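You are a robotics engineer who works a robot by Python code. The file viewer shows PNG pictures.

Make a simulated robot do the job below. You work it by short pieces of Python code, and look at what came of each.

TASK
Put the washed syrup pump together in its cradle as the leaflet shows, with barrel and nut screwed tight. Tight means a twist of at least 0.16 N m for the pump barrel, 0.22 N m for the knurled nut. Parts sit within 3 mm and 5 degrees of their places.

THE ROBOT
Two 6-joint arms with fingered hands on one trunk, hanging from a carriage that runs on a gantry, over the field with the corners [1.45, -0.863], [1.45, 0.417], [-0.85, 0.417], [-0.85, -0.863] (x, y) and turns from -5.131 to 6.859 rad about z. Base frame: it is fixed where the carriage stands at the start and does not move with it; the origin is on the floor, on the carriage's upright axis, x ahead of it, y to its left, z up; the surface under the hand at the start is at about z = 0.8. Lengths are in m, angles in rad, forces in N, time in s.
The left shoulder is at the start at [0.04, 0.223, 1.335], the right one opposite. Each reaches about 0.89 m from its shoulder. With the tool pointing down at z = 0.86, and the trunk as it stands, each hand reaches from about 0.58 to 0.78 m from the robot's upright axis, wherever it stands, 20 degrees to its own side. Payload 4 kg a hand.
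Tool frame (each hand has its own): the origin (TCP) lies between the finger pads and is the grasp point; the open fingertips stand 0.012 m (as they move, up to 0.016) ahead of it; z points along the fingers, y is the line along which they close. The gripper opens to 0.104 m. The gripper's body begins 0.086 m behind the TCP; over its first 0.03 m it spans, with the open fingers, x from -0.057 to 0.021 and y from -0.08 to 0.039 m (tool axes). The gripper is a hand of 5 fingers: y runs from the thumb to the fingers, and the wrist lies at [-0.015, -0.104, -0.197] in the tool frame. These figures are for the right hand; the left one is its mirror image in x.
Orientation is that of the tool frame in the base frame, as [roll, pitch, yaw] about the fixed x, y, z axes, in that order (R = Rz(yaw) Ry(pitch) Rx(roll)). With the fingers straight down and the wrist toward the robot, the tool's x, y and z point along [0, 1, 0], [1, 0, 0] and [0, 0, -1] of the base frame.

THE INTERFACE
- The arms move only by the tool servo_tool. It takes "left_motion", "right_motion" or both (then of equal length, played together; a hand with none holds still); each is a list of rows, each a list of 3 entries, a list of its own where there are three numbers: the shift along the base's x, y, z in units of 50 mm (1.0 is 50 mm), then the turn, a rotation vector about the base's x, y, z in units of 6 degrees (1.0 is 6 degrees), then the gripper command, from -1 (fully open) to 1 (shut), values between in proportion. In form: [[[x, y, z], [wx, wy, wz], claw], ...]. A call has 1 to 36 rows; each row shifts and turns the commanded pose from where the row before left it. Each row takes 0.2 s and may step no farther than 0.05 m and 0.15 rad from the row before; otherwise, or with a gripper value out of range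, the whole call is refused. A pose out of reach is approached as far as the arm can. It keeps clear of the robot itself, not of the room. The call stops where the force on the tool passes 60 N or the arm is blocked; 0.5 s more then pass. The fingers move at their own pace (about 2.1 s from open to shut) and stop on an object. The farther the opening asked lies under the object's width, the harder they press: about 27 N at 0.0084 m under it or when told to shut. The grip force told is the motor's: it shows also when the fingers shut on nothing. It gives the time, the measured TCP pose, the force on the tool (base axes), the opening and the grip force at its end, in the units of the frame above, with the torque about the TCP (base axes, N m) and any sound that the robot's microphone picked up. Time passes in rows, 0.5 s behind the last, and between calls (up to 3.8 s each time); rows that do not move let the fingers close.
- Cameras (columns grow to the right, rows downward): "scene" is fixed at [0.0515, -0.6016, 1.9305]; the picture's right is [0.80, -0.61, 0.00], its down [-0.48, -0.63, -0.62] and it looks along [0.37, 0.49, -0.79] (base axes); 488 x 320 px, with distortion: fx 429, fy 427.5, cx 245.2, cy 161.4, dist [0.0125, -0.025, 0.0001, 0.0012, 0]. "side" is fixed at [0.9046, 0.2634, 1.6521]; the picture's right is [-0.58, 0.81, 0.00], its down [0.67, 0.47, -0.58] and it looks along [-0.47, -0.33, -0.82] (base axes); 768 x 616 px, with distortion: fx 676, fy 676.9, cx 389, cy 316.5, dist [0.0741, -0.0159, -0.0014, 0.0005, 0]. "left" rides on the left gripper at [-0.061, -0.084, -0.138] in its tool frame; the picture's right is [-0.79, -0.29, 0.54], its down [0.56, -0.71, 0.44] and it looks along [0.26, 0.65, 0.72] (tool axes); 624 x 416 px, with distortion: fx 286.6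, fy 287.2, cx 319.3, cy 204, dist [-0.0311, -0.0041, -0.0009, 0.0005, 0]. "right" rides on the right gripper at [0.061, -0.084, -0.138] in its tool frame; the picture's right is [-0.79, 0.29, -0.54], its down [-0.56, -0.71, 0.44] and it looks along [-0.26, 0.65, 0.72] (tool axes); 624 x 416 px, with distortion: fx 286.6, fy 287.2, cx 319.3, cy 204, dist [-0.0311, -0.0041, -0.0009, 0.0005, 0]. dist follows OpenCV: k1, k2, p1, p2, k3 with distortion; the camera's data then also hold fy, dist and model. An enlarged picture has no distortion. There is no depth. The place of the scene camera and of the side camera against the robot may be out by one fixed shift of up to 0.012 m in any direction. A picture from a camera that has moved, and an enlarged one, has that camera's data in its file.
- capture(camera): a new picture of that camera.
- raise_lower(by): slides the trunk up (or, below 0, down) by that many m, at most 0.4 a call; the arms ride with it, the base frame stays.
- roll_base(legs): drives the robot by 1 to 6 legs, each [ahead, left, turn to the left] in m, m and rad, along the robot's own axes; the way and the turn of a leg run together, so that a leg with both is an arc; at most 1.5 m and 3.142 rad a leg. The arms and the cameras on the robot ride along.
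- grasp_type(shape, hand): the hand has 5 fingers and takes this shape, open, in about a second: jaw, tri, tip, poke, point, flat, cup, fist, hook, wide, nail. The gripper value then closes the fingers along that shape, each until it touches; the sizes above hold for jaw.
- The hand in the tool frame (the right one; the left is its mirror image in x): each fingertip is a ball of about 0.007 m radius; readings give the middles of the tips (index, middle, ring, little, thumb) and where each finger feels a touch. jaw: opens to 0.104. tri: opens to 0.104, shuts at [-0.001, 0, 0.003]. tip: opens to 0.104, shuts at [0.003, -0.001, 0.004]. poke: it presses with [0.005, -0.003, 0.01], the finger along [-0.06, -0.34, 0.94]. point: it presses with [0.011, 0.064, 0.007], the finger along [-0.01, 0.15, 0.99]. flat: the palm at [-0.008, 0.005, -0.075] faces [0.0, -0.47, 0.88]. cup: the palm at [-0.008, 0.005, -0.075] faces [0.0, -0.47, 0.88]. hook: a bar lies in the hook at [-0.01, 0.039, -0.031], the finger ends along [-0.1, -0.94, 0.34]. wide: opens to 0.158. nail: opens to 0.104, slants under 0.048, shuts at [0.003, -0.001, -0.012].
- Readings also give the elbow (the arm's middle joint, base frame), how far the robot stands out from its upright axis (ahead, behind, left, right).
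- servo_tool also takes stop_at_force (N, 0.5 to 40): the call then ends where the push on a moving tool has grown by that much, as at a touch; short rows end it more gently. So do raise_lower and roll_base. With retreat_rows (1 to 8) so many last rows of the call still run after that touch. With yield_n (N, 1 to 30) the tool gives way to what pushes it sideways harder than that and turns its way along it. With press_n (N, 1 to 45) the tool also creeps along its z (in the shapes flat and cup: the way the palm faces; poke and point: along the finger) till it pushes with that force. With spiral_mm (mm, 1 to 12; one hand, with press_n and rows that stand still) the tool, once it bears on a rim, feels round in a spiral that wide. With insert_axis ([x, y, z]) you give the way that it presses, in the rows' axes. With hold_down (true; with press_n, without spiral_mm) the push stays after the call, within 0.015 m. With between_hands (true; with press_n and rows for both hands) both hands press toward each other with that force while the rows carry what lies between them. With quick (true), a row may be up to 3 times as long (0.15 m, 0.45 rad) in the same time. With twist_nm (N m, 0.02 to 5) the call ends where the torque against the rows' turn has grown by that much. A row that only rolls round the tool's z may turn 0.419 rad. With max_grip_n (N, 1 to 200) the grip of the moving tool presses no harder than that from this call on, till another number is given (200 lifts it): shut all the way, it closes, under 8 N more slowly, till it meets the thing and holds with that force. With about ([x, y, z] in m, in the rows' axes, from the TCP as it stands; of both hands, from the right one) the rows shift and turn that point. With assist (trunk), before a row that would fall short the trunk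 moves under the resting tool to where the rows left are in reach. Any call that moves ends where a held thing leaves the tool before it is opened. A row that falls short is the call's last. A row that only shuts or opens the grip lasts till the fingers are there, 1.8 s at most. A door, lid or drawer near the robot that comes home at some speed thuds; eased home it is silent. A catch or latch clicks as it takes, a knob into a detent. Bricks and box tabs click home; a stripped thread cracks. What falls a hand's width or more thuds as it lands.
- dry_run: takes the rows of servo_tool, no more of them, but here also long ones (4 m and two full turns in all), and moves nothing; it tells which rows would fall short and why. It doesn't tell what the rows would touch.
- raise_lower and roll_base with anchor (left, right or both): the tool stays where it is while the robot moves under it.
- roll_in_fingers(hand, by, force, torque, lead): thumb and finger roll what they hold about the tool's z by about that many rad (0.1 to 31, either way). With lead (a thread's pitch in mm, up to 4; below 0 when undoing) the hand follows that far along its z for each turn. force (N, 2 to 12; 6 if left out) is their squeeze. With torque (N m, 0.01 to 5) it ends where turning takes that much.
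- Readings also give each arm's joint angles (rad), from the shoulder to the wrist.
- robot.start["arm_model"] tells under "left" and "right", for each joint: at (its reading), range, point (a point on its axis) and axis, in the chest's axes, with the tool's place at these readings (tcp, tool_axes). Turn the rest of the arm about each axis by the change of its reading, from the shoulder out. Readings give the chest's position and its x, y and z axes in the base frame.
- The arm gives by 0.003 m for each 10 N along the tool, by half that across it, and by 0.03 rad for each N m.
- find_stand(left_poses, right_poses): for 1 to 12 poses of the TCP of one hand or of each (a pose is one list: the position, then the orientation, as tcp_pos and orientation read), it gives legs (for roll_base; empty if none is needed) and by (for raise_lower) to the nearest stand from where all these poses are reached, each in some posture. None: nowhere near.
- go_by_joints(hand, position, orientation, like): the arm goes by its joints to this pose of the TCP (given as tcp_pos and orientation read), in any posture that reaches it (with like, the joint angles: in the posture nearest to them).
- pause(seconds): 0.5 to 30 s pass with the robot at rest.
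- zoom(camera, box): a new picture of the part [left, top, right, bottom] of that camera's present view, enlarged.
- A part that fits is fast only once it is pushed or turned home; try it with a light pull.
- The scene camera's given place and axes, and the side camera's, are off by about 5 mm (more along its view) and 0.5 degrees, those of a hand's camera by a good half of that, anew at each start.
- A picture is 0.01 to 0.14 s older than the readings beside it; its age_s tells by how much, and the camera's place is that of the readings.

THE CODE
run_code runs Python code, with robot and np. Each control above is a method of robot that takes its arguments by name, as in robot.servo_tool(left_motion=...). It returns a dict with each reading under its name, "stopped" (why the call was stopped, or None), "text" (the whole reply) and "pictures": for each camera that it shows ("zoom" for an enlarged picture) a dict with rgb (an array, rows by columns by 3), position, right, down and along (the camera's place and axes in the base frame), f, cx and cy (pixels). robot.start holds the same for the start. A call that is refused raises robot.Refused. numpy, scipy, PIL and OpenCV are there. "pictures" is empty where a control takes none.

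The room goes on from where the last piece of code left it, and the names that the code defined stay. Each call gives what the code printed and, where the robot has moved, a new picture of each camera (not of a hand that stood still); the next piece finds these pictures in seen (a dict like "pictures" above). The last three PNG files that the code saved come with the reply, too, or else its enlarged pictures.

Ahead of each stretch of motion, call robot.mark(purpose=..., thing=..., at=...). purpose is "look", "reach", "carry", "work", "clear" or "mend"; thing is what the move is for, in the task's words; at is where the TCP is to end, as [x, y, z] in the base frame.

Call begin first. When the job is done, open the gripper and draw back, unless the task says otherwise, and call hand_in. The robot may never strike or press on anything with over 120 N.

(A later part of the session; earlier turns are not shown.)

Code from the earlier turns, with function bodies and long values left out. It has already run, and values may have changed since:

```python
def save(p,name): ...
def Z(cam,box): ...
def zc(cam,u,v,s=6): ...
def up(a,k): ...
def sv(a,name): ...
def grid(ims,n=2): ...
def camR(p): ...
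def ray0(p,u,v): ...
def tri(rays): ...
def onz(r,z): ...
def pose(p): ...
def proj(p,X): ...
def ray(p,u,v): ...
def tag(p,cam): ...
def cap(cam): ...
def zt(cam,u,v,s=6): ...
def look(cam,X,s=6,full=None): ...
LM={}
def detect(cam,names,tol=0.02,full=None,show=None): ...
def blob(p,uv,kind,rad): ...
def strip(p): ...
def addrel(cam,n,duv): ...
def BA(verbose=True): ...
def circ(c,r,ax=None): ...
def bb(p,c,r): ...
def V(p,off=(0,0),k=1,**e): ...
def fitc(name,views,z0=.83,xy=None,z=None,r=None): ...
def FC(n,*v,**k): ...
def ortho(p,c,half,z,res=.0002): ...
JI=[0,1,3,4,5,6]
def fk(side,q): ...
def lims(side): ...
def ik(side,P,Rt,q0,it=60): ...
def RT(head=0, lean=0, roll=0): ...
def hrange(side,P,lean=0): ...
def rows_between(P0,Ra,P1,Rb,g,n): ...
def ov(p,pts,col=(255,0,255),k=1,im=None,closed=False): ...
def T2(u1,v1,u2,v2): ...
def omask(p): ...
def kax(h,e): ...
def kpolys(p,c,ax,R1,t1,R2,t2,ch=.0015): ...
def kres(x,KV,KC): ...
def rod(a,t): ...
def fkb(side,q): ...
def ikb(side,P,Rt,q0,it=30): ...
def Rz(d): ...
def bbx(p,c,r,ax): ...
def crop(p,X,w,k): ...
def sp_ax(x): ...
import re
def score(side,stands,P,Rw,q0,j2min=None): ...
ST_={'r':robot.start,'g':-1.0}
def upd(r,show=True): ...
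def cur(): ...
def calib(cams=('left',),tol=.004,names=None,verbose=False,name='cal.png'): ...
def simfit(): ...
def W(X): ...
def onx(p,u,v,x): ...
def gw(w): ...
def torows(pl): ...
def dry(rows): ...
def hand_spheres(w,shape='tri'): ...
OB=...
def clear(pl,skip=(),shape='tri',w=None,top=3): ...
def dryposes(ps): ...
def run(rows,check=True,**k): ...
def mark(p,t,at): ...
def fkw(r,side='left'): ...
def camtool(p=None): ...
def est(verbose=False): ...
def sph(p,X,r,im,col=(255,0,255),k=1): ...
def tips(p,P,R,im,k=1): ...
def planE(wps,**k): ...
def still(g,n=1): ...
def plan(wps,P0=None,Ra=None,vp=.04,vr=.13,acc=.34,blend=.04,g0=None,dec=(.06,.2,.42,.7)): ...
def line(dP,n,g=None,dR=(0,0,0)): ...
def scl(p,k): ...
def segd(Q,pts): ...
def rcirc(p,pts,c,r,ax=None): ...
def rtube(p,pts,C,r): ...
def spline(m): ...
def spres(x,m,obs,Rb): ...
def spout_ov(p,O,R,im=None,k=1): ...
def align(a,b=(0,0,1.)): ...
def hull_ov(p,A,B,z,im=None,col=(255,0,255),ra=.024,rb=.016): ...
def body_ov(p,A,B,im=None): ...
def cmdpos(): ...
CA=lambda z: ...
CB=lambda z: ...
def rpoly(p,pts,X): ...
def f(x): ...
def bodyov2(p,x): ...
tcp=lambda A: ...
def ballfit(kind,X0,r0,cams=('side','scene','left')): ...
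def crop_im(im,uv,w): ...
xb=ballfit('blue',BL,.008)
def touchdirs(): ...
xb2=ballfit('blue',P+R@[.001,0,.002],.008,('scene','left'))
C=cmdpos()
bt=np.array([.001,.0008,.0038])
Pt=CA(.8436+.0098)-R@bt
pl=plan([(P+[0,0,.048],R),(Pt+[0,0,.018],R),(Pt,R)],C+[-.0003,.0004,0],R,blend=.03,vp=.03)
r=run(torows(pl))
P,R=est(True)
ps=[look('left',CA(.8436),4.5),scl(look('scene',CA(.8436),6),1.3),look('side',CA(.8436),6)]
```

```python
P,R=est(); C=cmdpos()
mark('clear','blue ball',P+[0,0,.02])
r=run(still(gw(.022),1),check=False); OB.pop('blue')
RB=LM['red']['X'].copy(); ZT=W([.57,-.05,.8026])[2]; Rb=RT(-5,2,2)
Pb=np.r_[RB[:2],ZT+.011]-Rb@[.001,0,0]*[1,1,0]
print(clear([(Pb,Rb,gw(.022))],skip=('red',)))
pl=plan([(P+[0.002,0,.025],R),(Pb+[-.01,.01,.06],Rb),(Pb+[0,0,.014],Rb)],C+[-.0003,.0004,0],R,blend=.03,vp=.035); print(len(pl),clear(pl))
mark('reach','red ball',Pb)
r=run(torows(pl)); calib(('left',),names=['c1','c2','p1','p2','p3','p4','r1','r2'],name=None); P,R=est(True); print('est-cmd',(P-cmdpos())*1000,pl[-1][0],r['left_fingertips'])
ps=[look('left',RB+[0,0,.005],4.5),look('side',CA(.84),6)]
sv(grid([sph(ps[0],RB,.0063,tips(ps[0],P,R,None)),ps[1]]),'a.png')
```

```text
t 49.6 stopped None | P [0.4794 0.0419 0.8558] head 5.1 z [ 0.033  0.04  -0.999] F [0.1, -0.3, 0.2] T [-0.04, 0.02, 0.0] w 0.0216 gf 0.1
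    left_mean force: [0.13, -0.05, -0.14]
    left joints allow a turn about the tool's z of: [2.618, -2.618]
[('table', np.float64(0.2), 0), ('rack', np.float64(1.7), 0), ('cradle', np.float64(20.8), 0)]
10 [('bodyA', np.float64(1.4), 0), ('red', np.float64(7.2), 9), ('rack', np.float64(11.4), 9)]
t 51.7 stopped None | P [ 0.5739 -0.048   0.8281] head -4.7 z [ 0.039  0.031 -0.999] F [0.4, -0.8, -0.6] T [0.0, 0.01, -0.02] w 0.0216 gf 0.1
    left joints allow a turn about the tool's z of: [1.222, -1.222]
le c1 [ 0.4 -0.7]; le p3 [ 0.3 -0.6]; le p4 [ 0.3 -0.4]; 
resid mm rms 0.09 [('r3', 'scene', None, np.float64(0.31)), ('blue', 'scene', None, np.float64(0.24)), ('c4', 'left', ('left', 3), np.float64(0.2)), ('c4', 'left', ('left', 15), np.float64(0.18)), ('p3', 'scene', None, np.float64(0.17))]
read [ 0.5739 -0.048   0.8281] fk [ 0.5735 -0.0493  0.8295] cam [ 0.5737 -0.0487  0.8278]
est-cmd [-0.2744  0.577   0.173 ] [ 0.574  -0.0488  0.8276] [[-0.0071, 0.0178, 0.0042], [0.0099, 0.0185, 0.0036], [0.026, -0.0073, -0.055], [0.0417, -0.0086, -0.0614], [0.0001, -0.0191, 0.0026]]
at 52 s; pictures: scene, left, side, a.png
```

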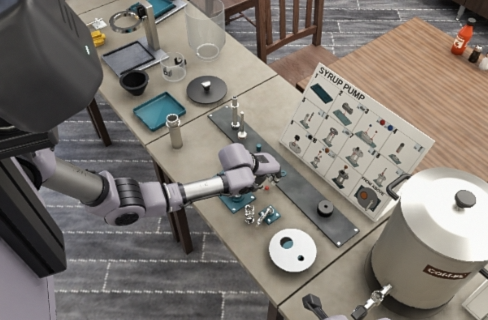

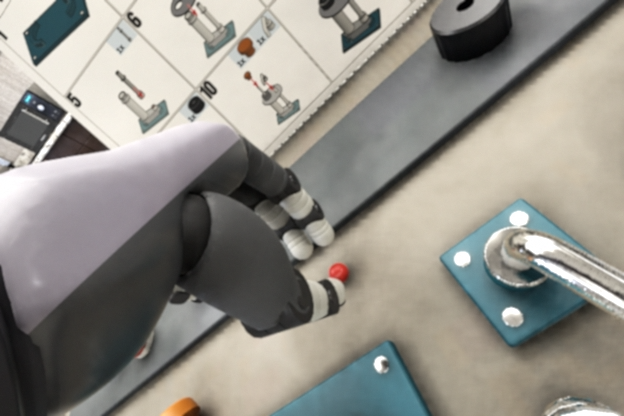

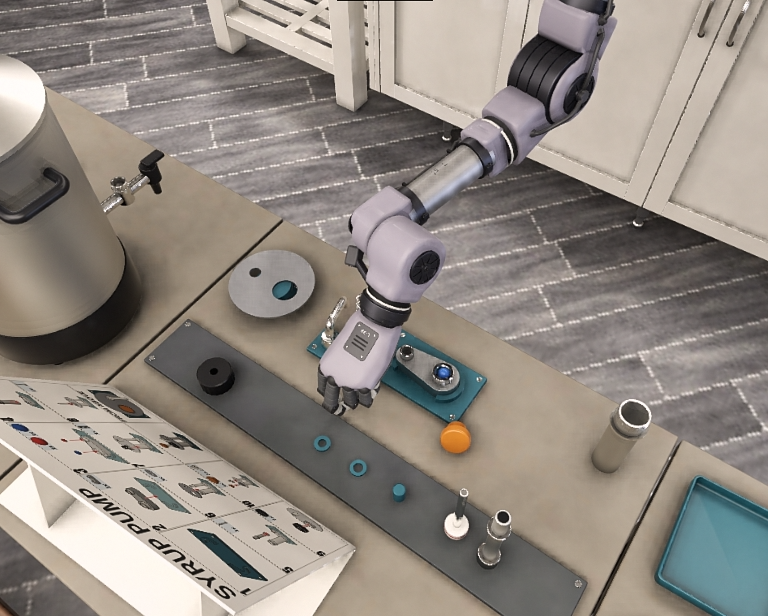

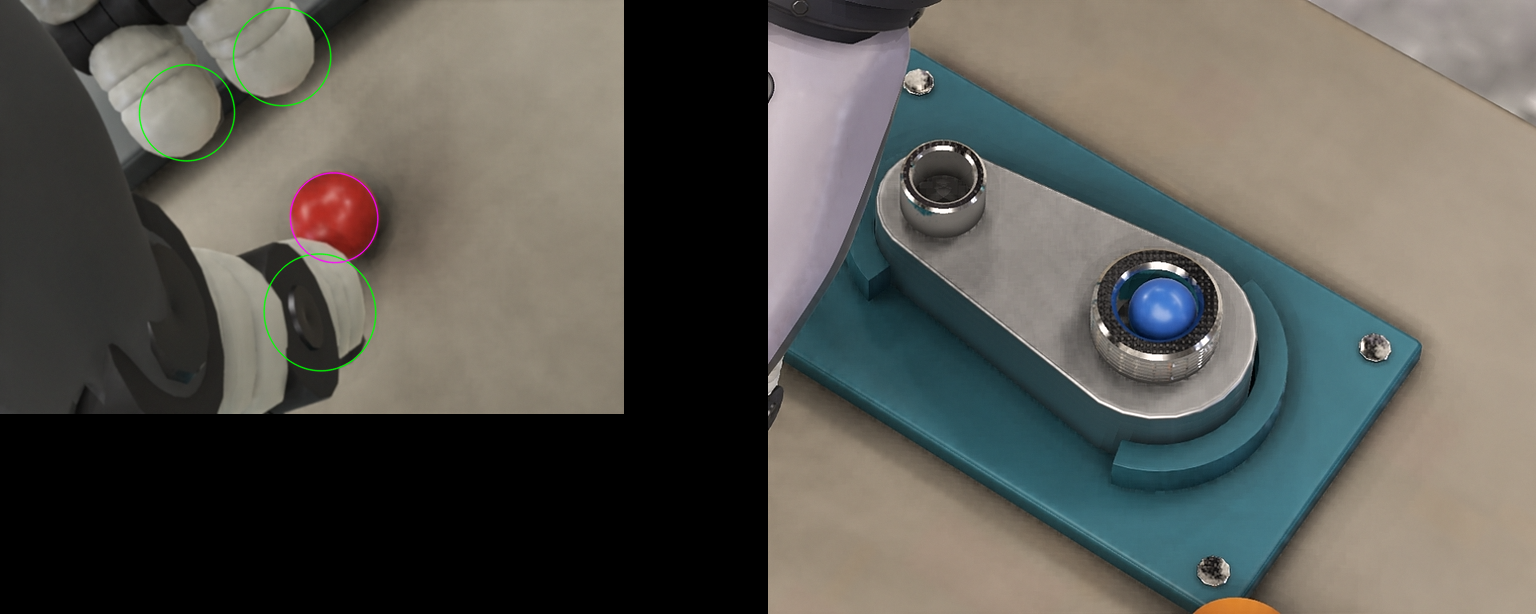

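```python
P,R=est(); C=cmdpos(); RB=LM['red']['X'].copy()
Pb=np.r_[RB[:2],ZT+.0085]-Rb@[.0012,0,0]*[1,1,0]+[-.0005,0,0]
ST_['g']=gw(.017)
pl=plan([(Pb,Rb)],P*.7+C*.3,R,vp=.004,acc=1,dec=(.5,.5,.7)); print(len(pl))
r=run(torows(pl),stop_at_force=3); LM['red']['on']=False
P,R=est(True); print('tip heights',(P+np.array(r['left_fingertips'])@R.T)[[0,1,4],2]-ZT,'ball in tool',(RB-P)@R)
r=run(still(1.0,3),check=False,press_n=3.5,max_grip_n=5); print(r['left_fingertips']); touchdirs()
P,R=est(True)
ps=[look('left',RB,5),scl(look('scene',RB,6),1.3)]
sv(grid([sph(p,RB,.0063,tips(p,P,R,None)) for p in ps]),'a.png')
```

```text
7
t 53.2 stopped None | P [ 0.5742 -0.0477  0.8127] head -4.8 z [ 0.039  0.03  -0.999] F [-0.4, -0.3, 3.0] T [-0.01, 0.09, 0.01] w 0.0179 gf 0.0
    left_touch: [-, -, -, -, [-0.0041, -0.0192, 0.0111]]
    left joints allow a turn about the tool's z of: [1.047, -1.222]
read [ 0.5742 -0.0477  0.8127] fk [ 0.573  -0.0485  0.8127] cam [ 0.5735 -0.0497  0.8116]
tip heights [0.0059 0.0065 0.0064] ball in tool [0.0007 0.0004 0.0035]
t 54.7 stopped None | P [ 0.5741 -0.0474  0.8127] head -4.8 z [ 0.039  0.03  -0.999] F [-1.1, -0.3, 2.7] T [-0.01, 0.07, 0.01] w 0.0053 gf 4.5
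    left_mean force: [-0.86, -0.19, 3.67]
    left_touch: [[-0.0028, 0.0043, 0.0051], [0.006, 0.0035, 0.0047], -, -, [-0.0017, -0.0085, 0.0072]]
    left joints allow a turn about the tool's z of: [1.047, -1.222]
[[-0.0064, 0.0079, 0.0047], [0.0099, 0.0065, 0.004], [0.0258, -0.0069, -0.059], [0.0424, -0.0095, -0.0648], [-0.0007, -0.0121, 0.0032]]
0 touch [-2.8  4.3  5.1] offset [ 3.6 -3.6  0.4] down deg 4.0
1 touch [6.  3.5 4.7] offset [-3.9 -3.   0.7] down deg 8.0
4 touch [-1.7 -8.5  7.2] offset [-1.   3.6  4. ] down deg 47.0
read [ 0.5741 -0.0474  0.8127] fk [ 0.5735 -0.0485  0.8135] cam [ 0.5734 -0.0494  0.8115]
at 55 s; pictures: scene, left, side, a.png
```

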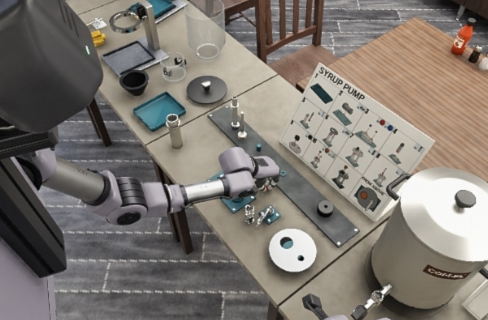

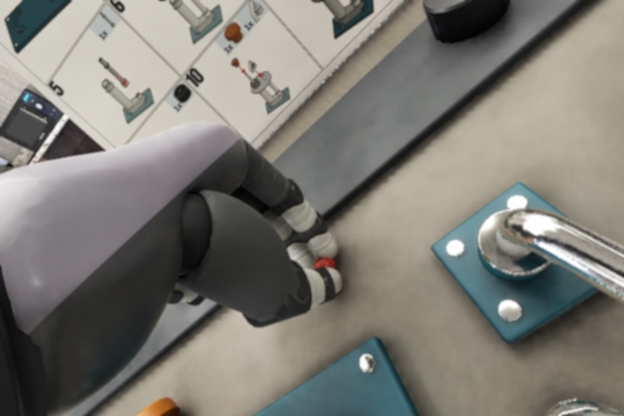

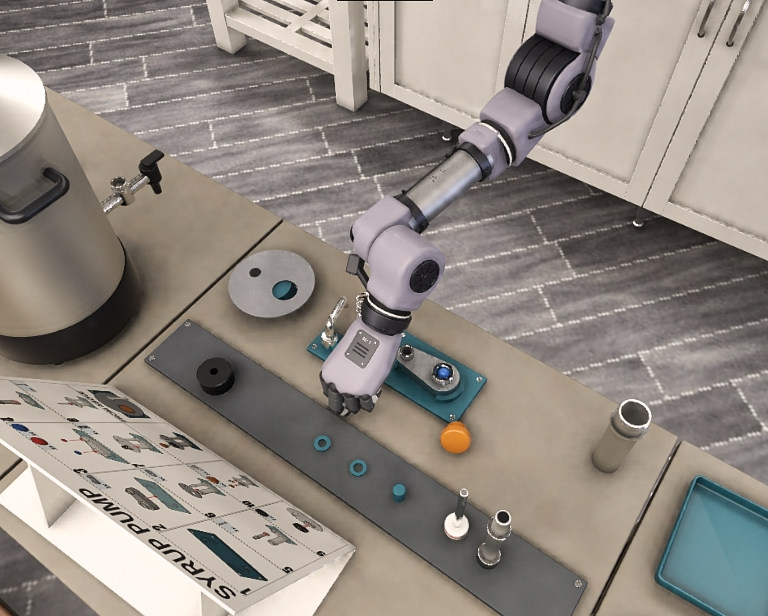

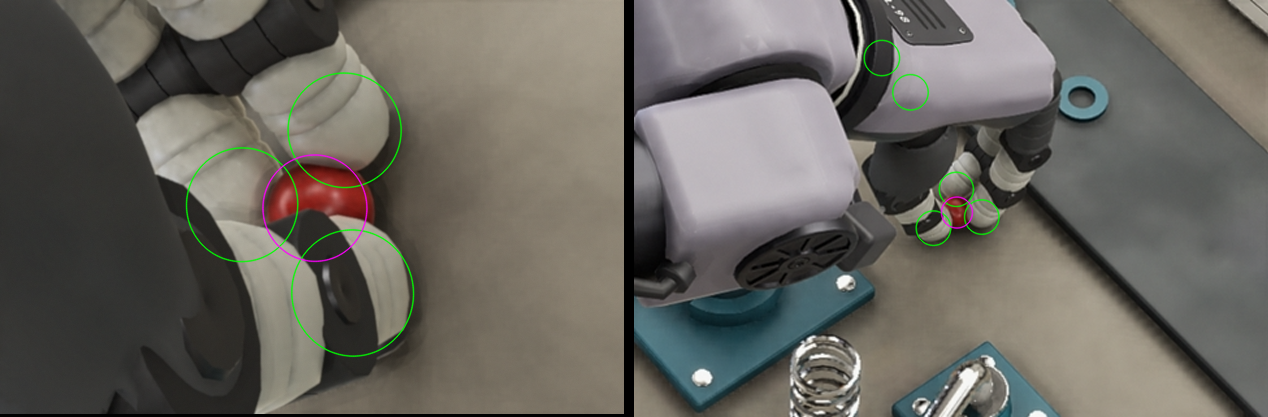

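```python
mark('carry','red ball',CB(.857))
r=run(line([0,0,.003],1)+line([0,0,.007],1)+still(1.0,1)); print(r['left_fingertips']); touchdirs()
P,R=est(True)
ps=[look('left',P+R@[0,0,.004],5),scl(look('scene',P,6),1.3)]
sv(grid([sph(p,P+R@[.001,0,.0045],.0063,tips(p,P,R,None)) for p in ps]),'a.png')
```

```text
t 55.5 stopped None | P [ 0.5721 -0.0489  0.8216] head -4.8 z [ 0.039  0.03  -0.999] F [-0.2, 0.6, 1.0] T [0.02, 0.01, -0.01] w 0.0049 gf 5.2
    left_touch: [[-0.0034, 0.0038, 0.0051], [0.0066, 0.0031, 0.0044], -, -, [-0.0004, -0.007, 0.0049]]
    left joints allow a turn about the tool's z of: [1.222, -1.222]
[[-0.0064, 0.0079, 0.0047], [0.0099, 0.0065, 0.004], [0.027, -0.006, -0.0631], [0.0426, -0.0088, -0.0696], [-0.0007, -0.0121, 0.0032]]
0 touch [-3.4  3.8  5.1] offset [ 3.  -4.1  0.4] down deg 5.0
1 touch [6.6 3.1 4.4] offset [-3.3 -3.4  0.4] down deg 5.0
4 touch [-0.4 -7.   4.9] offset [0.3 5.1 1.7] down deg 18.0
read [ 0.5721 -0.0489  0.8216] fk [ 0.5719 -0.0484  0.8228] cam [ 0.5713 -0.0495  0.8229]
at 56 s; pictures: scene, left, side, a.png
```

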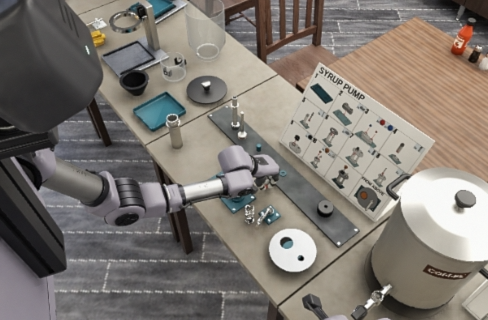

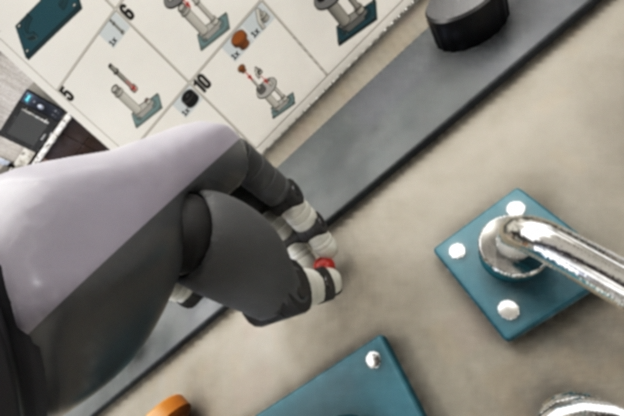

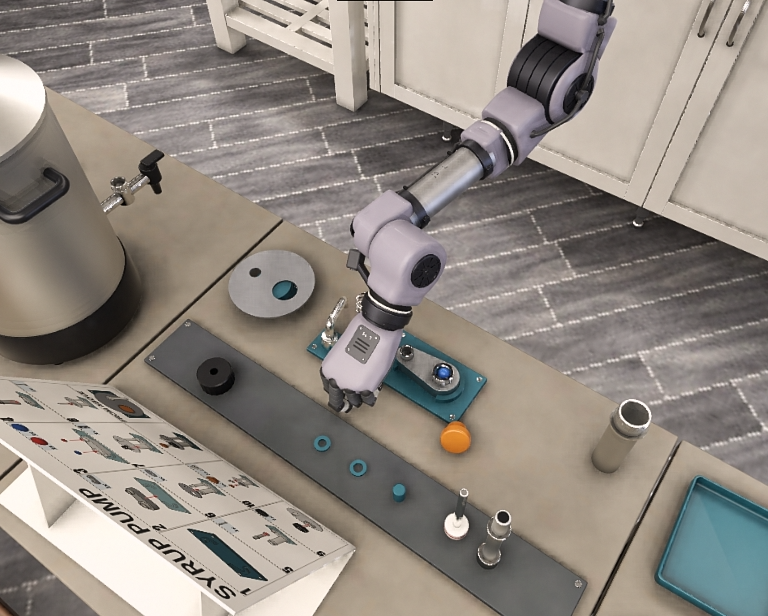

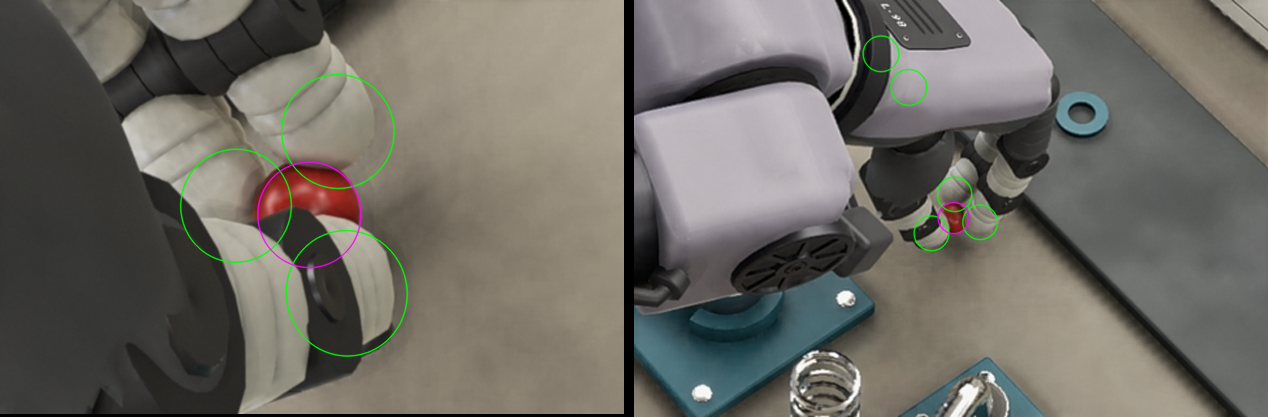

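```python
P,R=est(); C=cmdpos(); bt=np.array([.001,-.0005,.0048])
Pt=CB(.8436+.0085)-R@bt
pl=plan([(P+[0,0,.048],R),(Pt+[0,0,.018],R),(Pt,R)],C+[-.0003,.0002,0],R,blend=.03,vp=.03); print(len(pl),clear(pl,skip=('red',),w=.008))
r=run(torows(pl)); calib(('left',),name=None); P,R=est(True); print(Pt); touchdirs()
ps=[look('left',CB(.8436),4.5),scl(look('scene',CB(.8436),6),1.3)]
sv(grid([ov(p,circ(CB(.8436),.0075),(255,255,0),1,sph(p,P+R@bt,.0063,None),True) for p in ps]),'a.png'); print((P+R@bt-CB(.8436))*1000)
```

```text
10 [('bodyB', np.float64(1.1), 9), ('table', np.float64(8.4), 0), ('rack', np.float64(12.7), 0)]
t 57.7 stopped None | P [ 0.48   -0.0178  0.8576] head -4.8 z [ 0.038  0.031 -0.999] F [0.1, -0.3, 0.7] T [-0.02, -0.02, -0.01] w 0.0048 gf 5.0
    left_touch: [[-0.003, 0.0039, 0.0049], [0.0061, 0.0039, 0.0048], -, -, [-0.0003, -0.0067, 0.0048]]
    left joints allow a turn about the tool's z of: [2.618, -2.793]
le c1 [1.  0.2]; le c2 [1.1 0.2]; le c3 [0.9 0.2]; le p4 [1.1 0.2]; 
resid mm rms 0.09 [('r3', 'scene', None, np.float64(0.31)), ('blue', 'scene', None, np.float64(0.23)), ('c4', 'left', ('left', 3), np.float64(0.2)), ('c4', 'left', ('left', 15), np.float64(0.18)), ('p3', 'scene', None, np.float64(0.18))]
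read [ 0.48   -0.0178  0.8576] fk [ 0.4784 -0.0177  0.8567] cam [ 0.4794 -0.0182  0.8555]
[ 0.48   -0.0179  0.8567]
0 touch [-3.   3.9  4.9] offset [ 3.4 -4.   0.2] down deg 2.0
1 touch [6.1 3.9 4.8] offset [-3.8 -2.6  0.8] down deg 10.0
4 touch [-0.3 -6.7  4.8] offset [0.4 5.4 1.6] down deg 16.0
[-0.6539 -0.2641  7.4682]
at 58 s; pictures: scene, left, side, a.png
```

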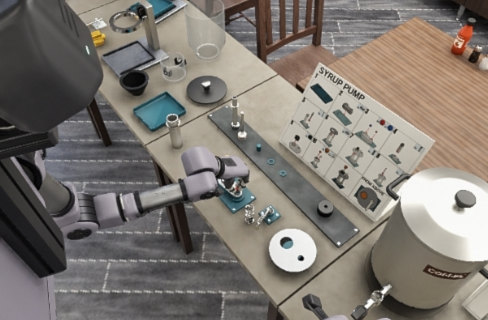

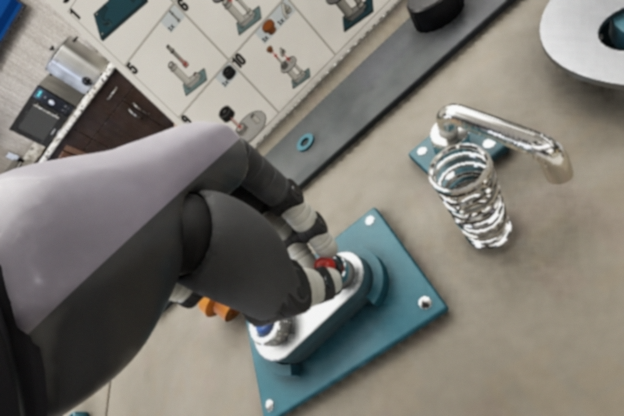

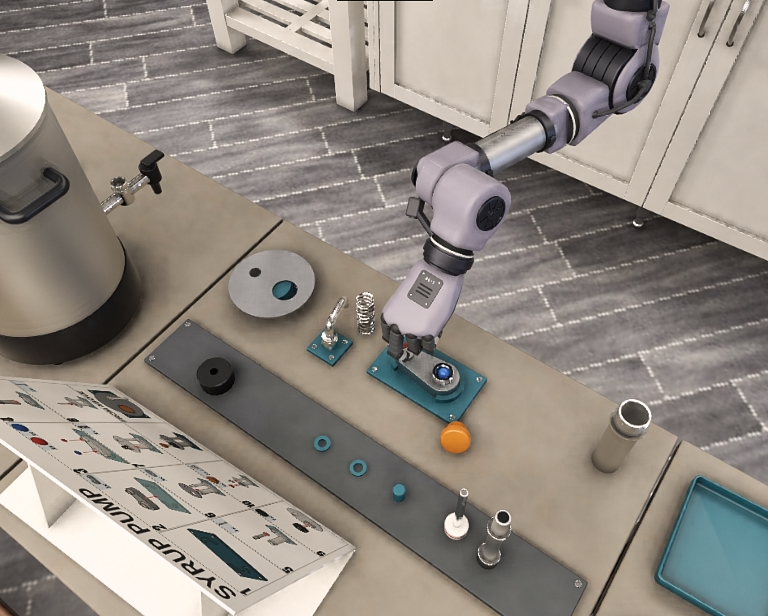

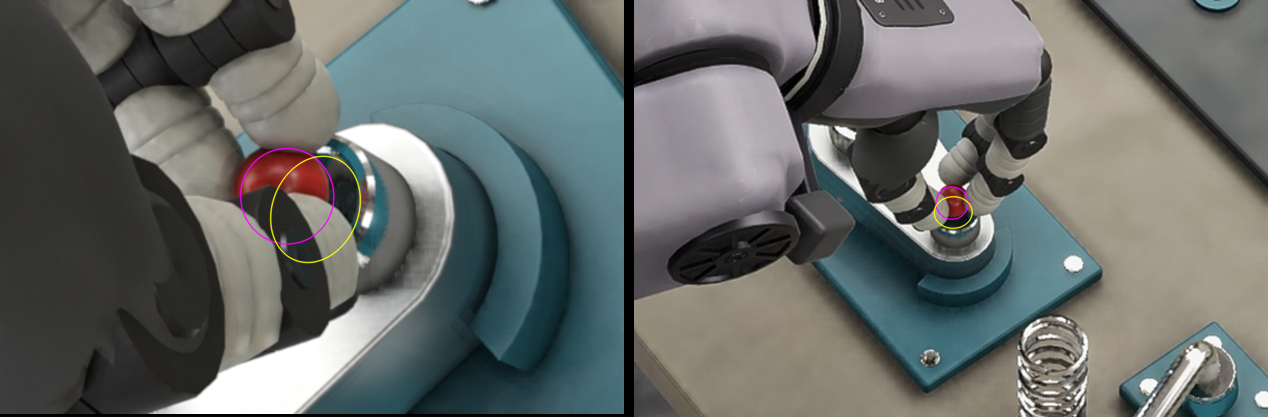

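```python
pb=look('side',W([.4475,.278,.875]),6); pbt=crop(pb,W([.4475,.278,.925]),300,2.5); pbs=look('scene',W([.4475,.278,.875]),6)
pr=look('side',W([.649,.217,.88]),6)
sv(grid([pb,pbt,scl(pbs,1.57),crop(look('side',CA(.84),6),CA(.838),160,4.5)]),'a.png')
```

```text
at 58 s; pictures: a.png
```

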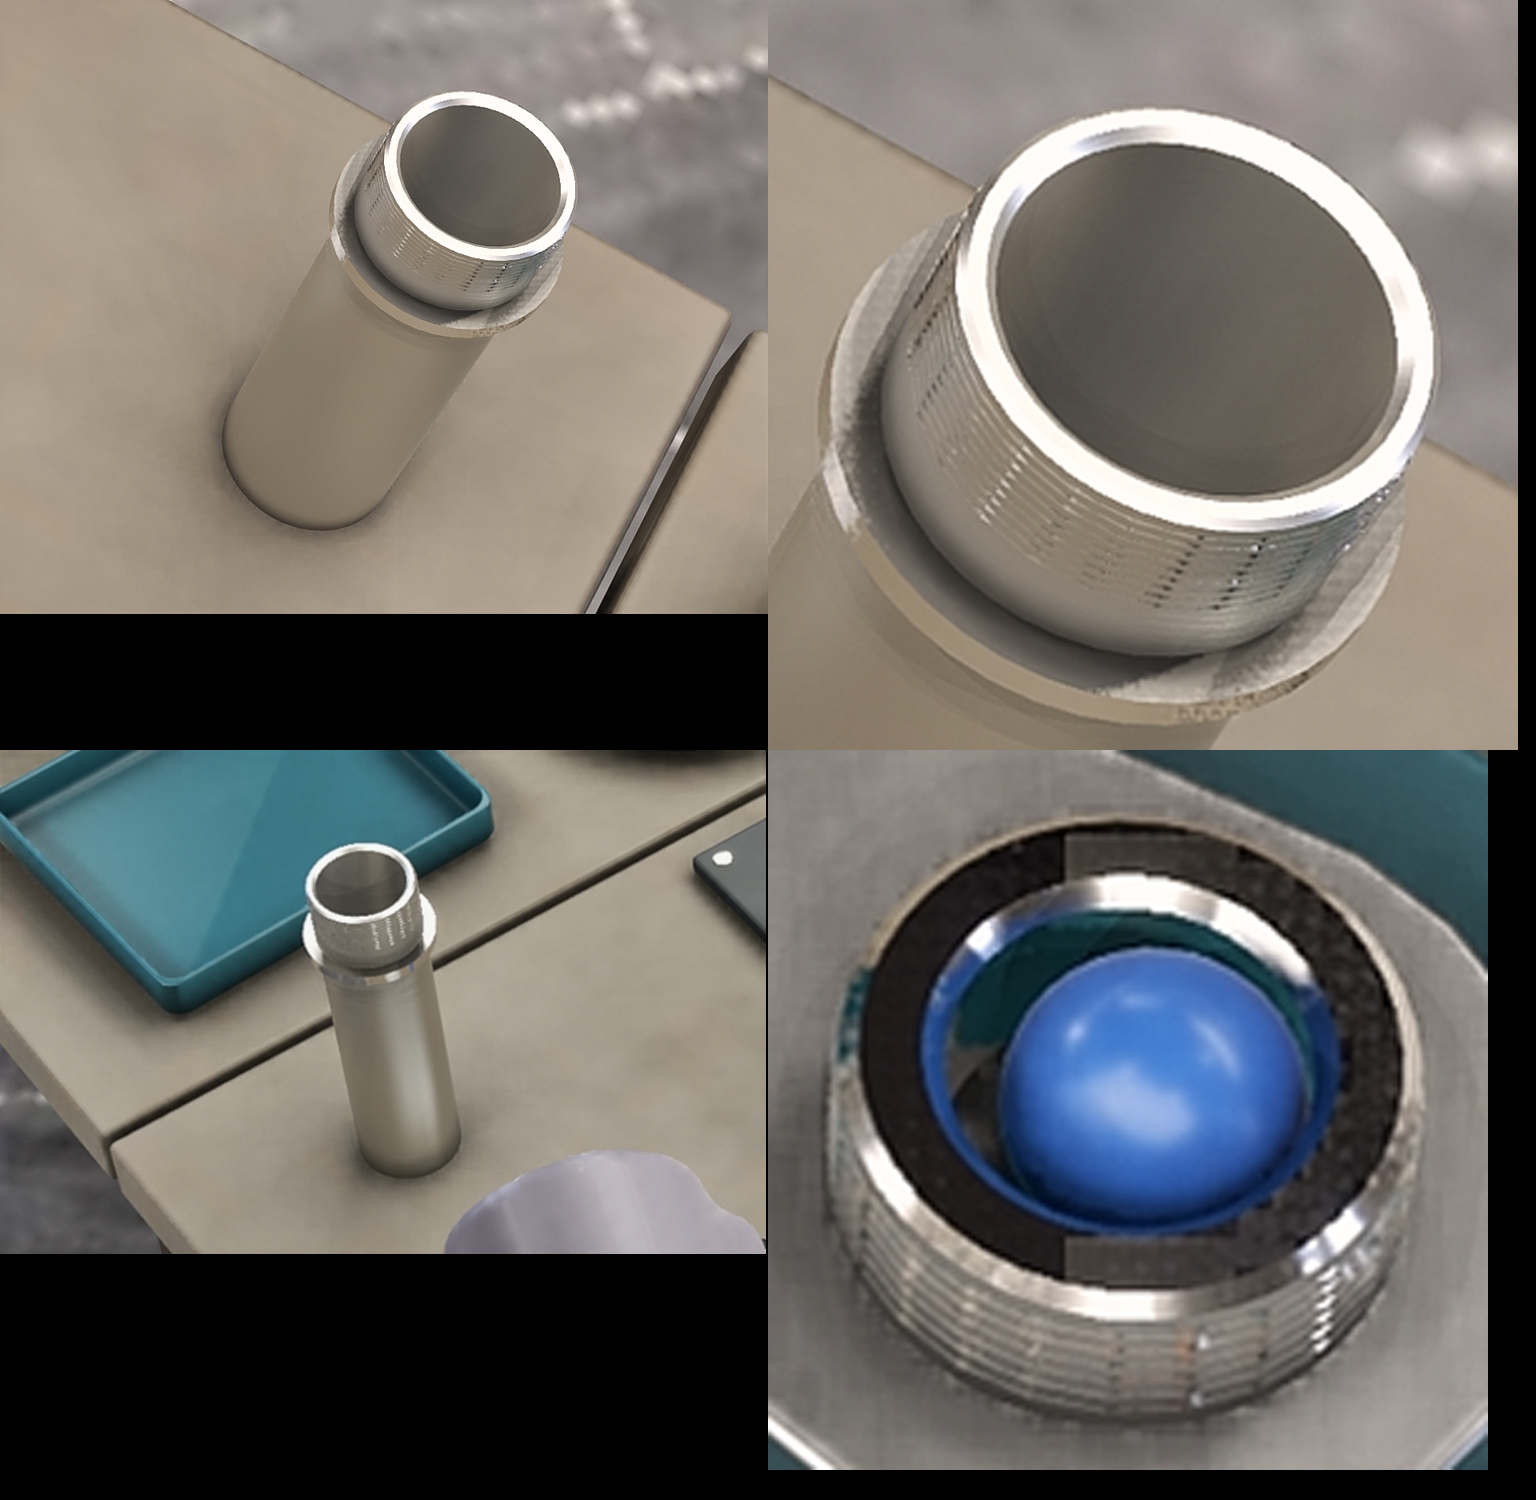

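```python
H_={}
def FN(n,*v,**k): H_[n]=fitc(n,v,**k); return H_[n]
FN('bartop',V(pb,L=384,R=577,T=91,B=259),V(pbs,(0,750),1.57,L=306,R=418,T=843,B=922),z0=.93)
FN('barin',V(pb,L=400,R=561,T=105,B=247),xy=H_['bartop'],z0=.93)
FN('barfl',V(pb,L=331,R=563,B=329),V(pbs,(0,750),1.57,L=303,R=437,B=974),z0=.91)
FN('barbot',V(pb,L=222,B=530),V(pbs,(0,750),1.57,L=358,R=461,B=1177),z0=.8)
P,R=est(); C=cmdpos()
mark('clear','red ball',P+[0,0,.03])
r=run(still(gw(.020),1),check=False); OB.pop('red')
BT=H_['bartop'][:3]; Rb=RT(0); Pb=BT+[0,0,-.006]
pl=plan([(P+[0,0.003,.06],R,gw(.03)),(Pb+[0.005,-.07,.055],Rb,gw(.06)),(Pb+[0,0,.04],Rb,gw(.08))],C,R,blend=.04); print(len(pl),clear(pl))
mark('reach','pump barrel',Pb)
r=run(torows(pl))
r=upd(robot.grasp_type(shape='tip',hand='left')); ST_['g']=-1.0; print(r['left_fingertips'])
calib(('left',),name=None); P,R=est(True); print('est-cmd',(P-cmdpos())*1000,pl[-1][0])
ps=[look('left',BT,2.5),look('side',CA(.84)-[0,.03,0],6),scl(look('scene',P+[0,0,.03],6),1.57),look('side',P+[0,0,.03],5)]
sv(grid([ov(p,circ(BT,.019),(255,0,255),1,tips(p,P,R,None),True) for p in ps]),'a.png')
```

```text
bartop         [0.4476 0.2799 0.9367] D=36.9 res 0.48
barin          [0.4476 0.2799 0.9366] D=30.8 res 0.27
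barfl          [0.4479 0.2798 0.9154] D=45.4 res 0.19
barbot         [0.4476 0.2802 0.8028] D=37.1 res 0.01
t 59.0 stopped None | P [ 0.4802 -0.0178  0.8578] head -4.8 z [ 0.038  0.031 -0.999] F [0.7, -0.7, 0.1] T [-0.03, 0.0, 0.01] w 0.019 gf 0.1
    left_mean force: [-0.02, -0.12, 0.25]
    left joints allow a turn about the tool's z of: [2.618, -2.793]
14 [('bodyB', np.float64(1.7), 0), ('bodyA', np.float64(25.6), 0), ('barrel', np.float64(31.2), 13)]
Traceback (most recent call last):
  File "code54", line 14, in <module>
    r=run(torows(pl))
  File "code25", line 8, in run
    if 'every row is in reach' not in t: raise RuntimeError(t)
                                         ^^^^^^^^^^^^^^^^^^^^^
RuntimeError: left hand would fall short: row 9, 10, 11, 12 (row 9: the arm can't take that pose from this posture; short by 0.037 m and 0.0 rad; the last pose is in reach with the trunk moved by 0.05 m; with assist the robot looks for a place from which the rows are in reach)
at 59 s; pictures: scene, left, side
```

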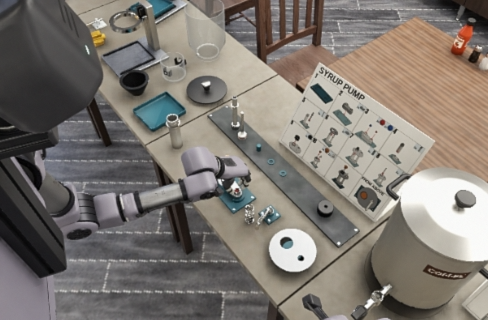

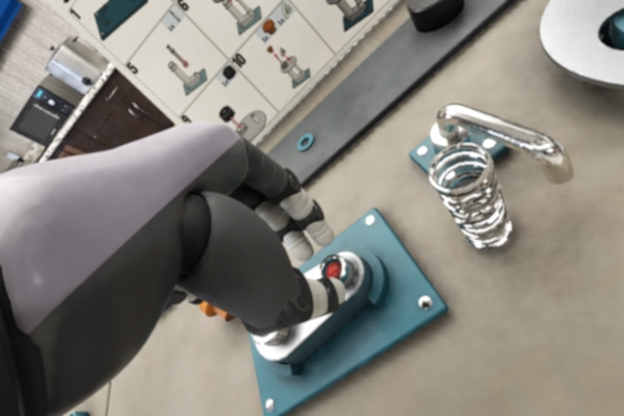

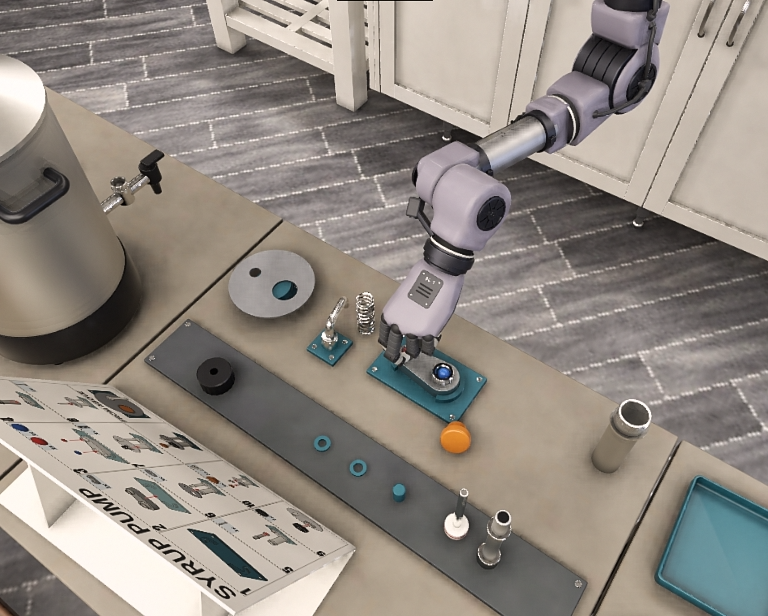

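```python
def stand(dz=0):
    r=ST_['r']; c=r['chest position']; return [c[0],c[1],np.degrees(np.arctan2(r['chest axes'][0][1],r['chest axes'][0][0])),c[2]+dz]
def qnow(): return np.array(ST_['r']['left_joint angles'])[JI]
for dz in(0,.05):
  for h in(0,20,40,60):
    o=[score('left',[stand(dz)],Pq,RT(h),qnow()) for Pq in([.4476,.28,.93],[.4476,.28,.99],[.455,.2,1.0],[.479,.043,1.0],[.479,.043,.96])]
    print(dz,h,[(m[0].round(2),q[0,1].round(2)) for m,q,_ in o])
```

```text
0 0 [(np.float64(0.25), np.float64(1.21)), (np.float64(-1.0), np.float64(1.53)), (np.float64(-1.0), np.float64(1.5)), (np.float64(0.53), np.float64(0.49)), (np.float64(0.62), np.float64(0.44))]
0 20 [(np.float64(0.55), np.float64(1.1)), (np.float64(-1.0), np.float64(1.5)), (np.float64(0.54), np.float64(1.31)), (np.float64(0.51), np.float64(0.33)), (np.float64(0.64), np.float64(0.3))]
0 40 [(np.float64(0.77), np.float64(0.95)), (np.float64(-1.0), np.float64(1.34)), (np.float64(0.58), np.float64(0.91)), (np.float64(0.39), np.float64(0.21)), (np.float64(0.5), np.float64(0.19))]
0 60 [(np.float64(0.68), np.float64(0.81)), (np.float64(0.6), np.float64(1.04)), (np.float64(0.34), np.float64(0.71)), (np.float64(0.25), np.float64(0.14)), (np.float64(0.35), np.float64(0.13))]
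0.05 0 [(np.float64(0.36), np.float64(0.97)), (np.float64(0.19), np.float64(1.3)), (np.float64(0.54), np.float64(1.09)), (np.float64(0.65), np.float64(0.42)), (np.float64(0.76), np.float64(0.38))]
0.05 20 [(np.float64(0.55), np.float64(0.88)), (np.float64(0.53), np.float64(1.17)), (np.float64(0.69), np.float64(0.92)), (np.float64(0.67), np.float64(0.29)), (np.float64(0.79), np.float64(0.26))]
0.05 40 [(np.float64(0.81), np.float64(0.78)), (np.float64(0.75), np.float64(1.0)), (np.float64(0.71), np.float64(0.75)), (np.float64(0.53), np.float64(0.19)), (np.float64(0.65), np.float64(0.17))]
0.05 60 [(np.float64(0.79), np.float64(0.69)), (np.float64(0.66), np.float64(0.84)), (np.float64(0.46), np.float64(0.61)), (np.float64(0.38), np.float64(0.13)), (np.float64(0.48), np.float64(0.11))]
at 59 s; pictures: none, as the robot has not moved
```

```python
mark('reach','pump barrel',Pb)
r=upd(robot.raise_lower(by=0.055))
P,R=est(); C=cmdpos(); Rb=RT(20)
pl=plan([(Pb+[0.005,-.08,.05],Rb,gw(.06)),(Pb+[0,0,.036],Rb,gw(.09))],C,R,blend=.06); print(len(pl),clear(pl))
r=run(torows(pl))
r=upd(robot.grasp_type(shape='tip',hand='left')); ST_['g']=-1.0; print(r['left_fingertips'])
calib(('left',),name=None); P,R=est(True); print('est-cmd',(P-cmdpos())*1000,pl[-1][0])
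ps=[look('left',BT,2.5),look('side',CA(.84)-[0,.03,0],6),scl(look('scene',P+[0,0,.03],6),1.57),look('side',P+[0,0,.03],5)]
sv(grid([ov(p,circ(BT,.019),(255,0,255),1,tips(p,P,R,None),True) for p in ps]),'a.png')
```

```text
t 60.3 stopped None | P [ 0.4807 -0.0178  0.9118] head -4.8 z [ 0.038  0.031 -0.999] F [-0.9, -0.3, 0.1] T [-0.01, -0.02, 0.03] w 0.0194 gf 0.1
13 [('barrel', np.float64(28.5), 9), ('bodyB', np.float64(56.7), 0), ('bodyA', np.float64(63.7), 1)]
t 63.2 stopped None | P [0.4475 0.2814 0.9649] head 19.9 z [-0.001  0.004 -1.   ] F [0.1, -0.3, 0.5] T [0.0, -0.03, 0.01] w 0.0744 gf 0.2
    left joints allow a turn about the tool's z of: [0.524, -2.443]
t 64.1 stopped None | P [0.4475 0.2812 0.9649] head 20.0 z [-0.003  0.003 -1.   ] F [0.7, -0.2, -0.7] T [0.0, -0.01, -0.01] w 0.0925 gf 0.1
[[-0.0113, 0.0568, 0.003], [0.0101, -0.0041, -0.0461], [0.0264, -0.0084, -0.0559], [0.0414, -0.0109, -0.062], [0.0007, -0.0602, 0.0006]]
le r3 [ 0.7 -1.5]; le r4 [ 0.7 -1.3]; 
resid mm rms 0.1 [('r3', 'scene', None, np.float64(0.45)), ('blue', 'scene', None, np.float64(0.24)), ('c4', 'left', ('left', 3), np.float64(0.22)), ('r3', 'left', ('left', 30), np.float64(0.21)), ('p3', 'scene', None, np.float64(0.18))]
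read [0.4475 0.2812 0.9649] fk [0.4474 0.2806 0.9661] cam [0.4481 0.2808 0.9643]
est-cmd [ 0.1002  0.6267 -1.9534] [0.4476 0.2799 0.9667]
at 64 s; pictures: scene, right, left, side, a.png
```

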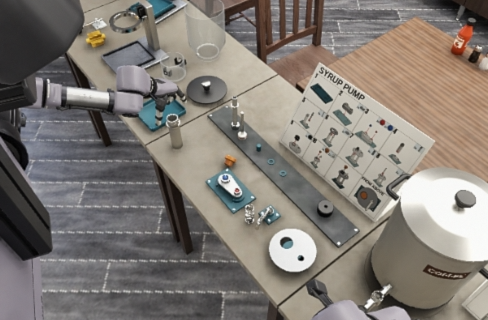

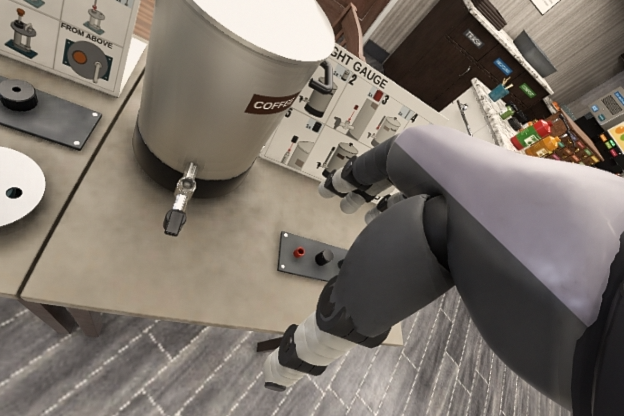

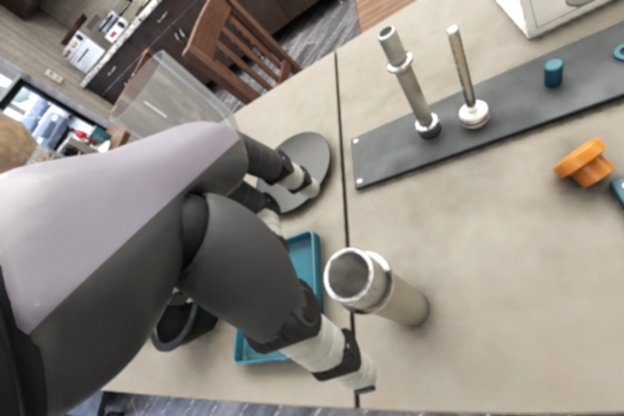

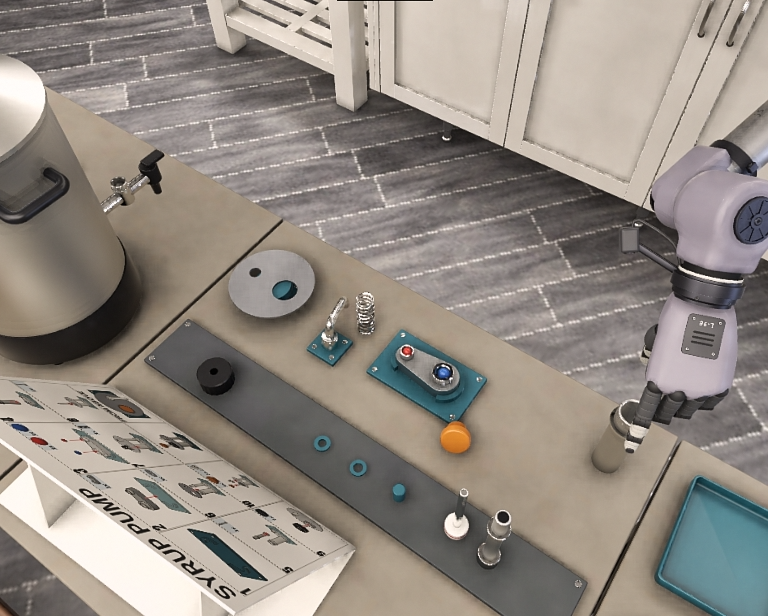

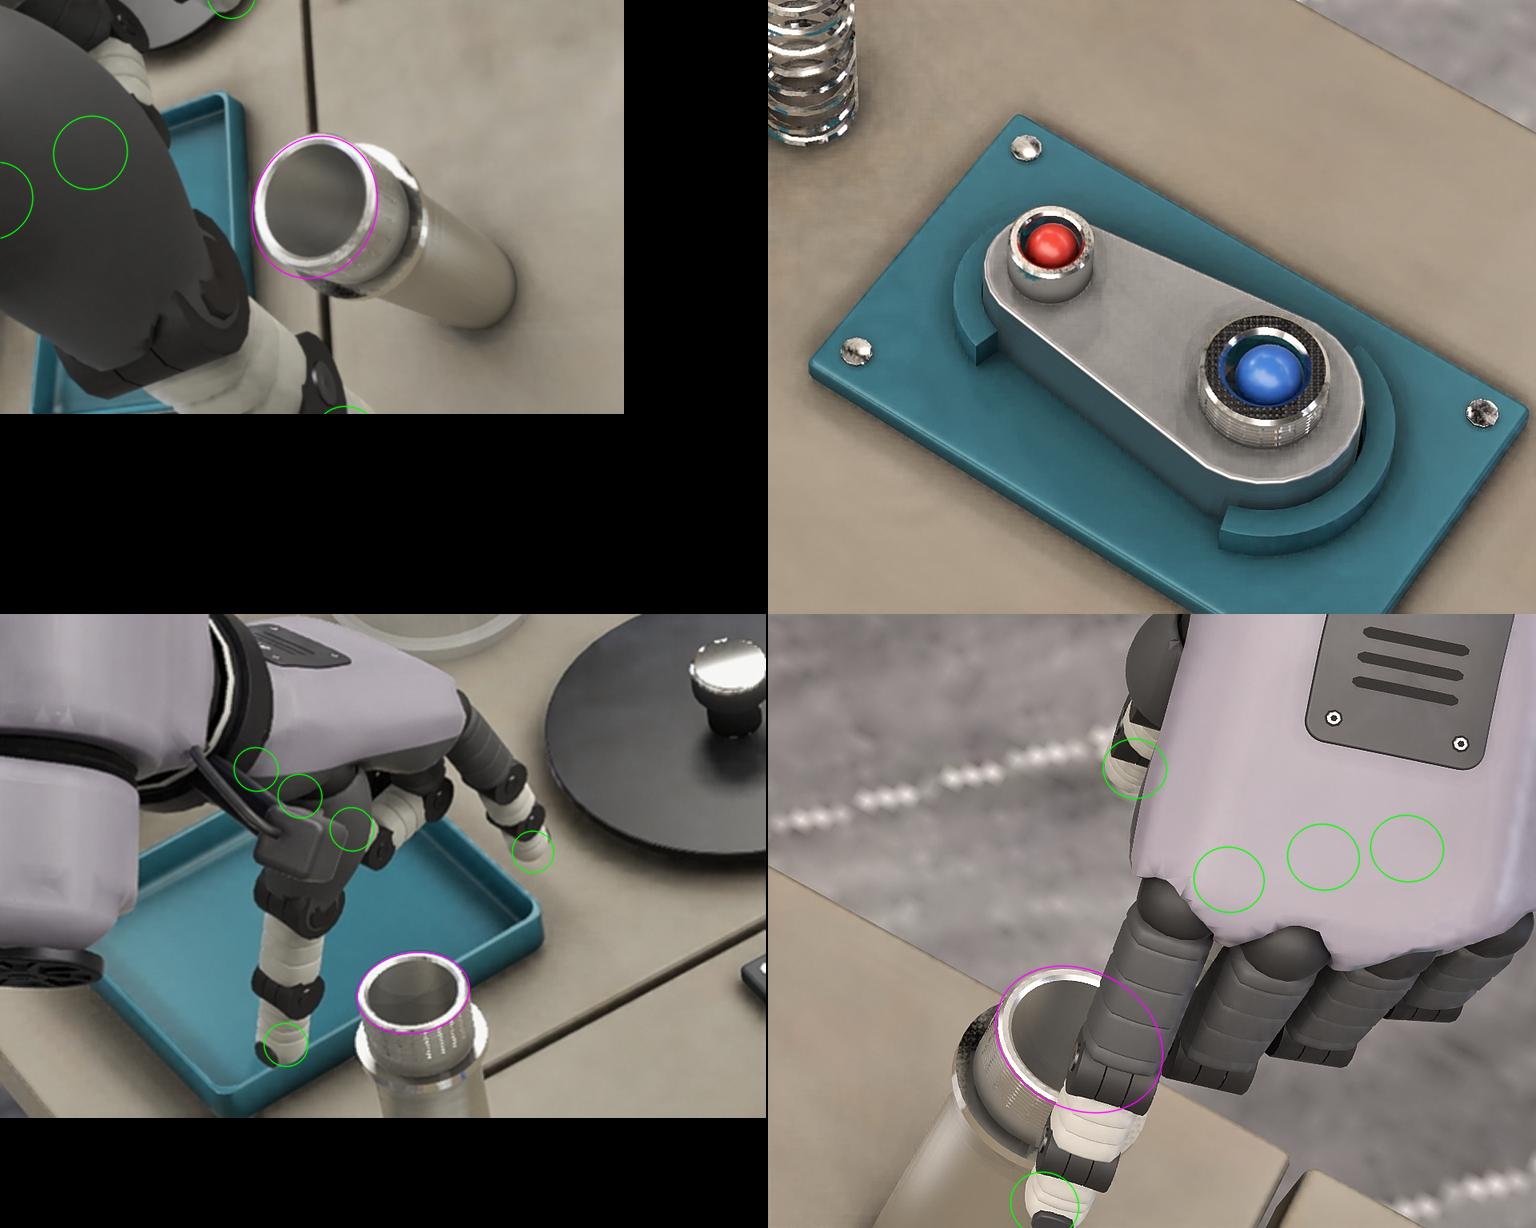

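```python
P,R=est(); C=cmdpos()
p=ps[2]; print('mid dip',onx(p,378,848-614,.010),'mid pip',onx(p,435,795-614,.010))
Pb=BT+[0,0,-.006]-Rb@[-.0045,-.0005,0]
ST_['g']=gw(.048)
pl=plan([(Pb,Rb)],P*.4+C*.6,R,vp=.009,dec=(.3,.6)); print(len(pl))
r=run(torows(pl)+still(1.0,2),stop_at_force=6,max_grip_n=16); print(r['left_fingertips']); touchdirs()
calib(('left',),name=None); P,R=est(True); print(Pb)
ps=[look('left',BT-[0,0,.03],2.5),scl(look('scene',BT-[0,0,.06],6),1.57),look('side',BT-[0,0,.06],6)]
def barrel_ov(p,T,ax,im=None,L=.134):
    for d,r_ in((0,.0185),(.0213,.0227),(L,.0186)): im=ov(p,circ(T-ax*d,r_,ax),(255,0,255),1,im,True)
    return im
sv(grid([barrel_ov(p,BT,np.array([0,0,1.]),tips(p,P,R,None)) for p in ps]),'a.png')
```

```text
mid dip [ 10.       6.0192 -29.1311] mid pip [ 10.      36.3626 -28.7438]
7
t 68.1 stopped None | P [0.4466 0.2844 0.9323] head 20.0 z [ 0.006 -0.002 -1.   ] F [1.0, -0.3, 0.1] T [-0.04, -0.06, -0.01] w 0.0309 gf 15.9
    left_mean force: [0.01, -0.15, 0.0]
    left_touch: [[-0.0081, 0.0168, 0.0047], -, -, -, [-0.0003, -0.0177, 0.0024]]
    left joints allow a turn about the tool's z of: [0.524, -2.269]
[[-0.0066, 0.0217, 0.0043], [0.0094, -0.0041, -0.0522], [0.0255, -0.0076, -0.0607], [0.0422, -0.0097, -0.0669], [0.0017, -0.0232, 0.0026]]
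0 touch [-8.1 16.8  4.7] offset [-1.5 -4.9  0.4] down deg 4.0
4 touch [ -0.3 -17.7   2.4] offset [-2.   5.5 -0.2] down deg -2.0
le r3 [-0.5 -0.1]; le r4 [-0.6  0.1]; 
resid mm rms 0.1 [('r3', 'scene', None, np.float64(0.49)), ('blue', 'scene', None, np.float64(0.24)), ('c4', 'left', ('left', 3), np.float64(0.21)), ('p3', 'scene', None, np.float64(0.19)), ('c4', 'left', ('left', 15), np.float64(0.18))]
read [0.4466 0.2844 0.9323] fk [0.4469 0.284  0.9324] cam [0.4465 0.2846 0.9303]
[0.4465 0.2843 0.9307]
at 68 s; pictures: scene, left, side, a.png
```

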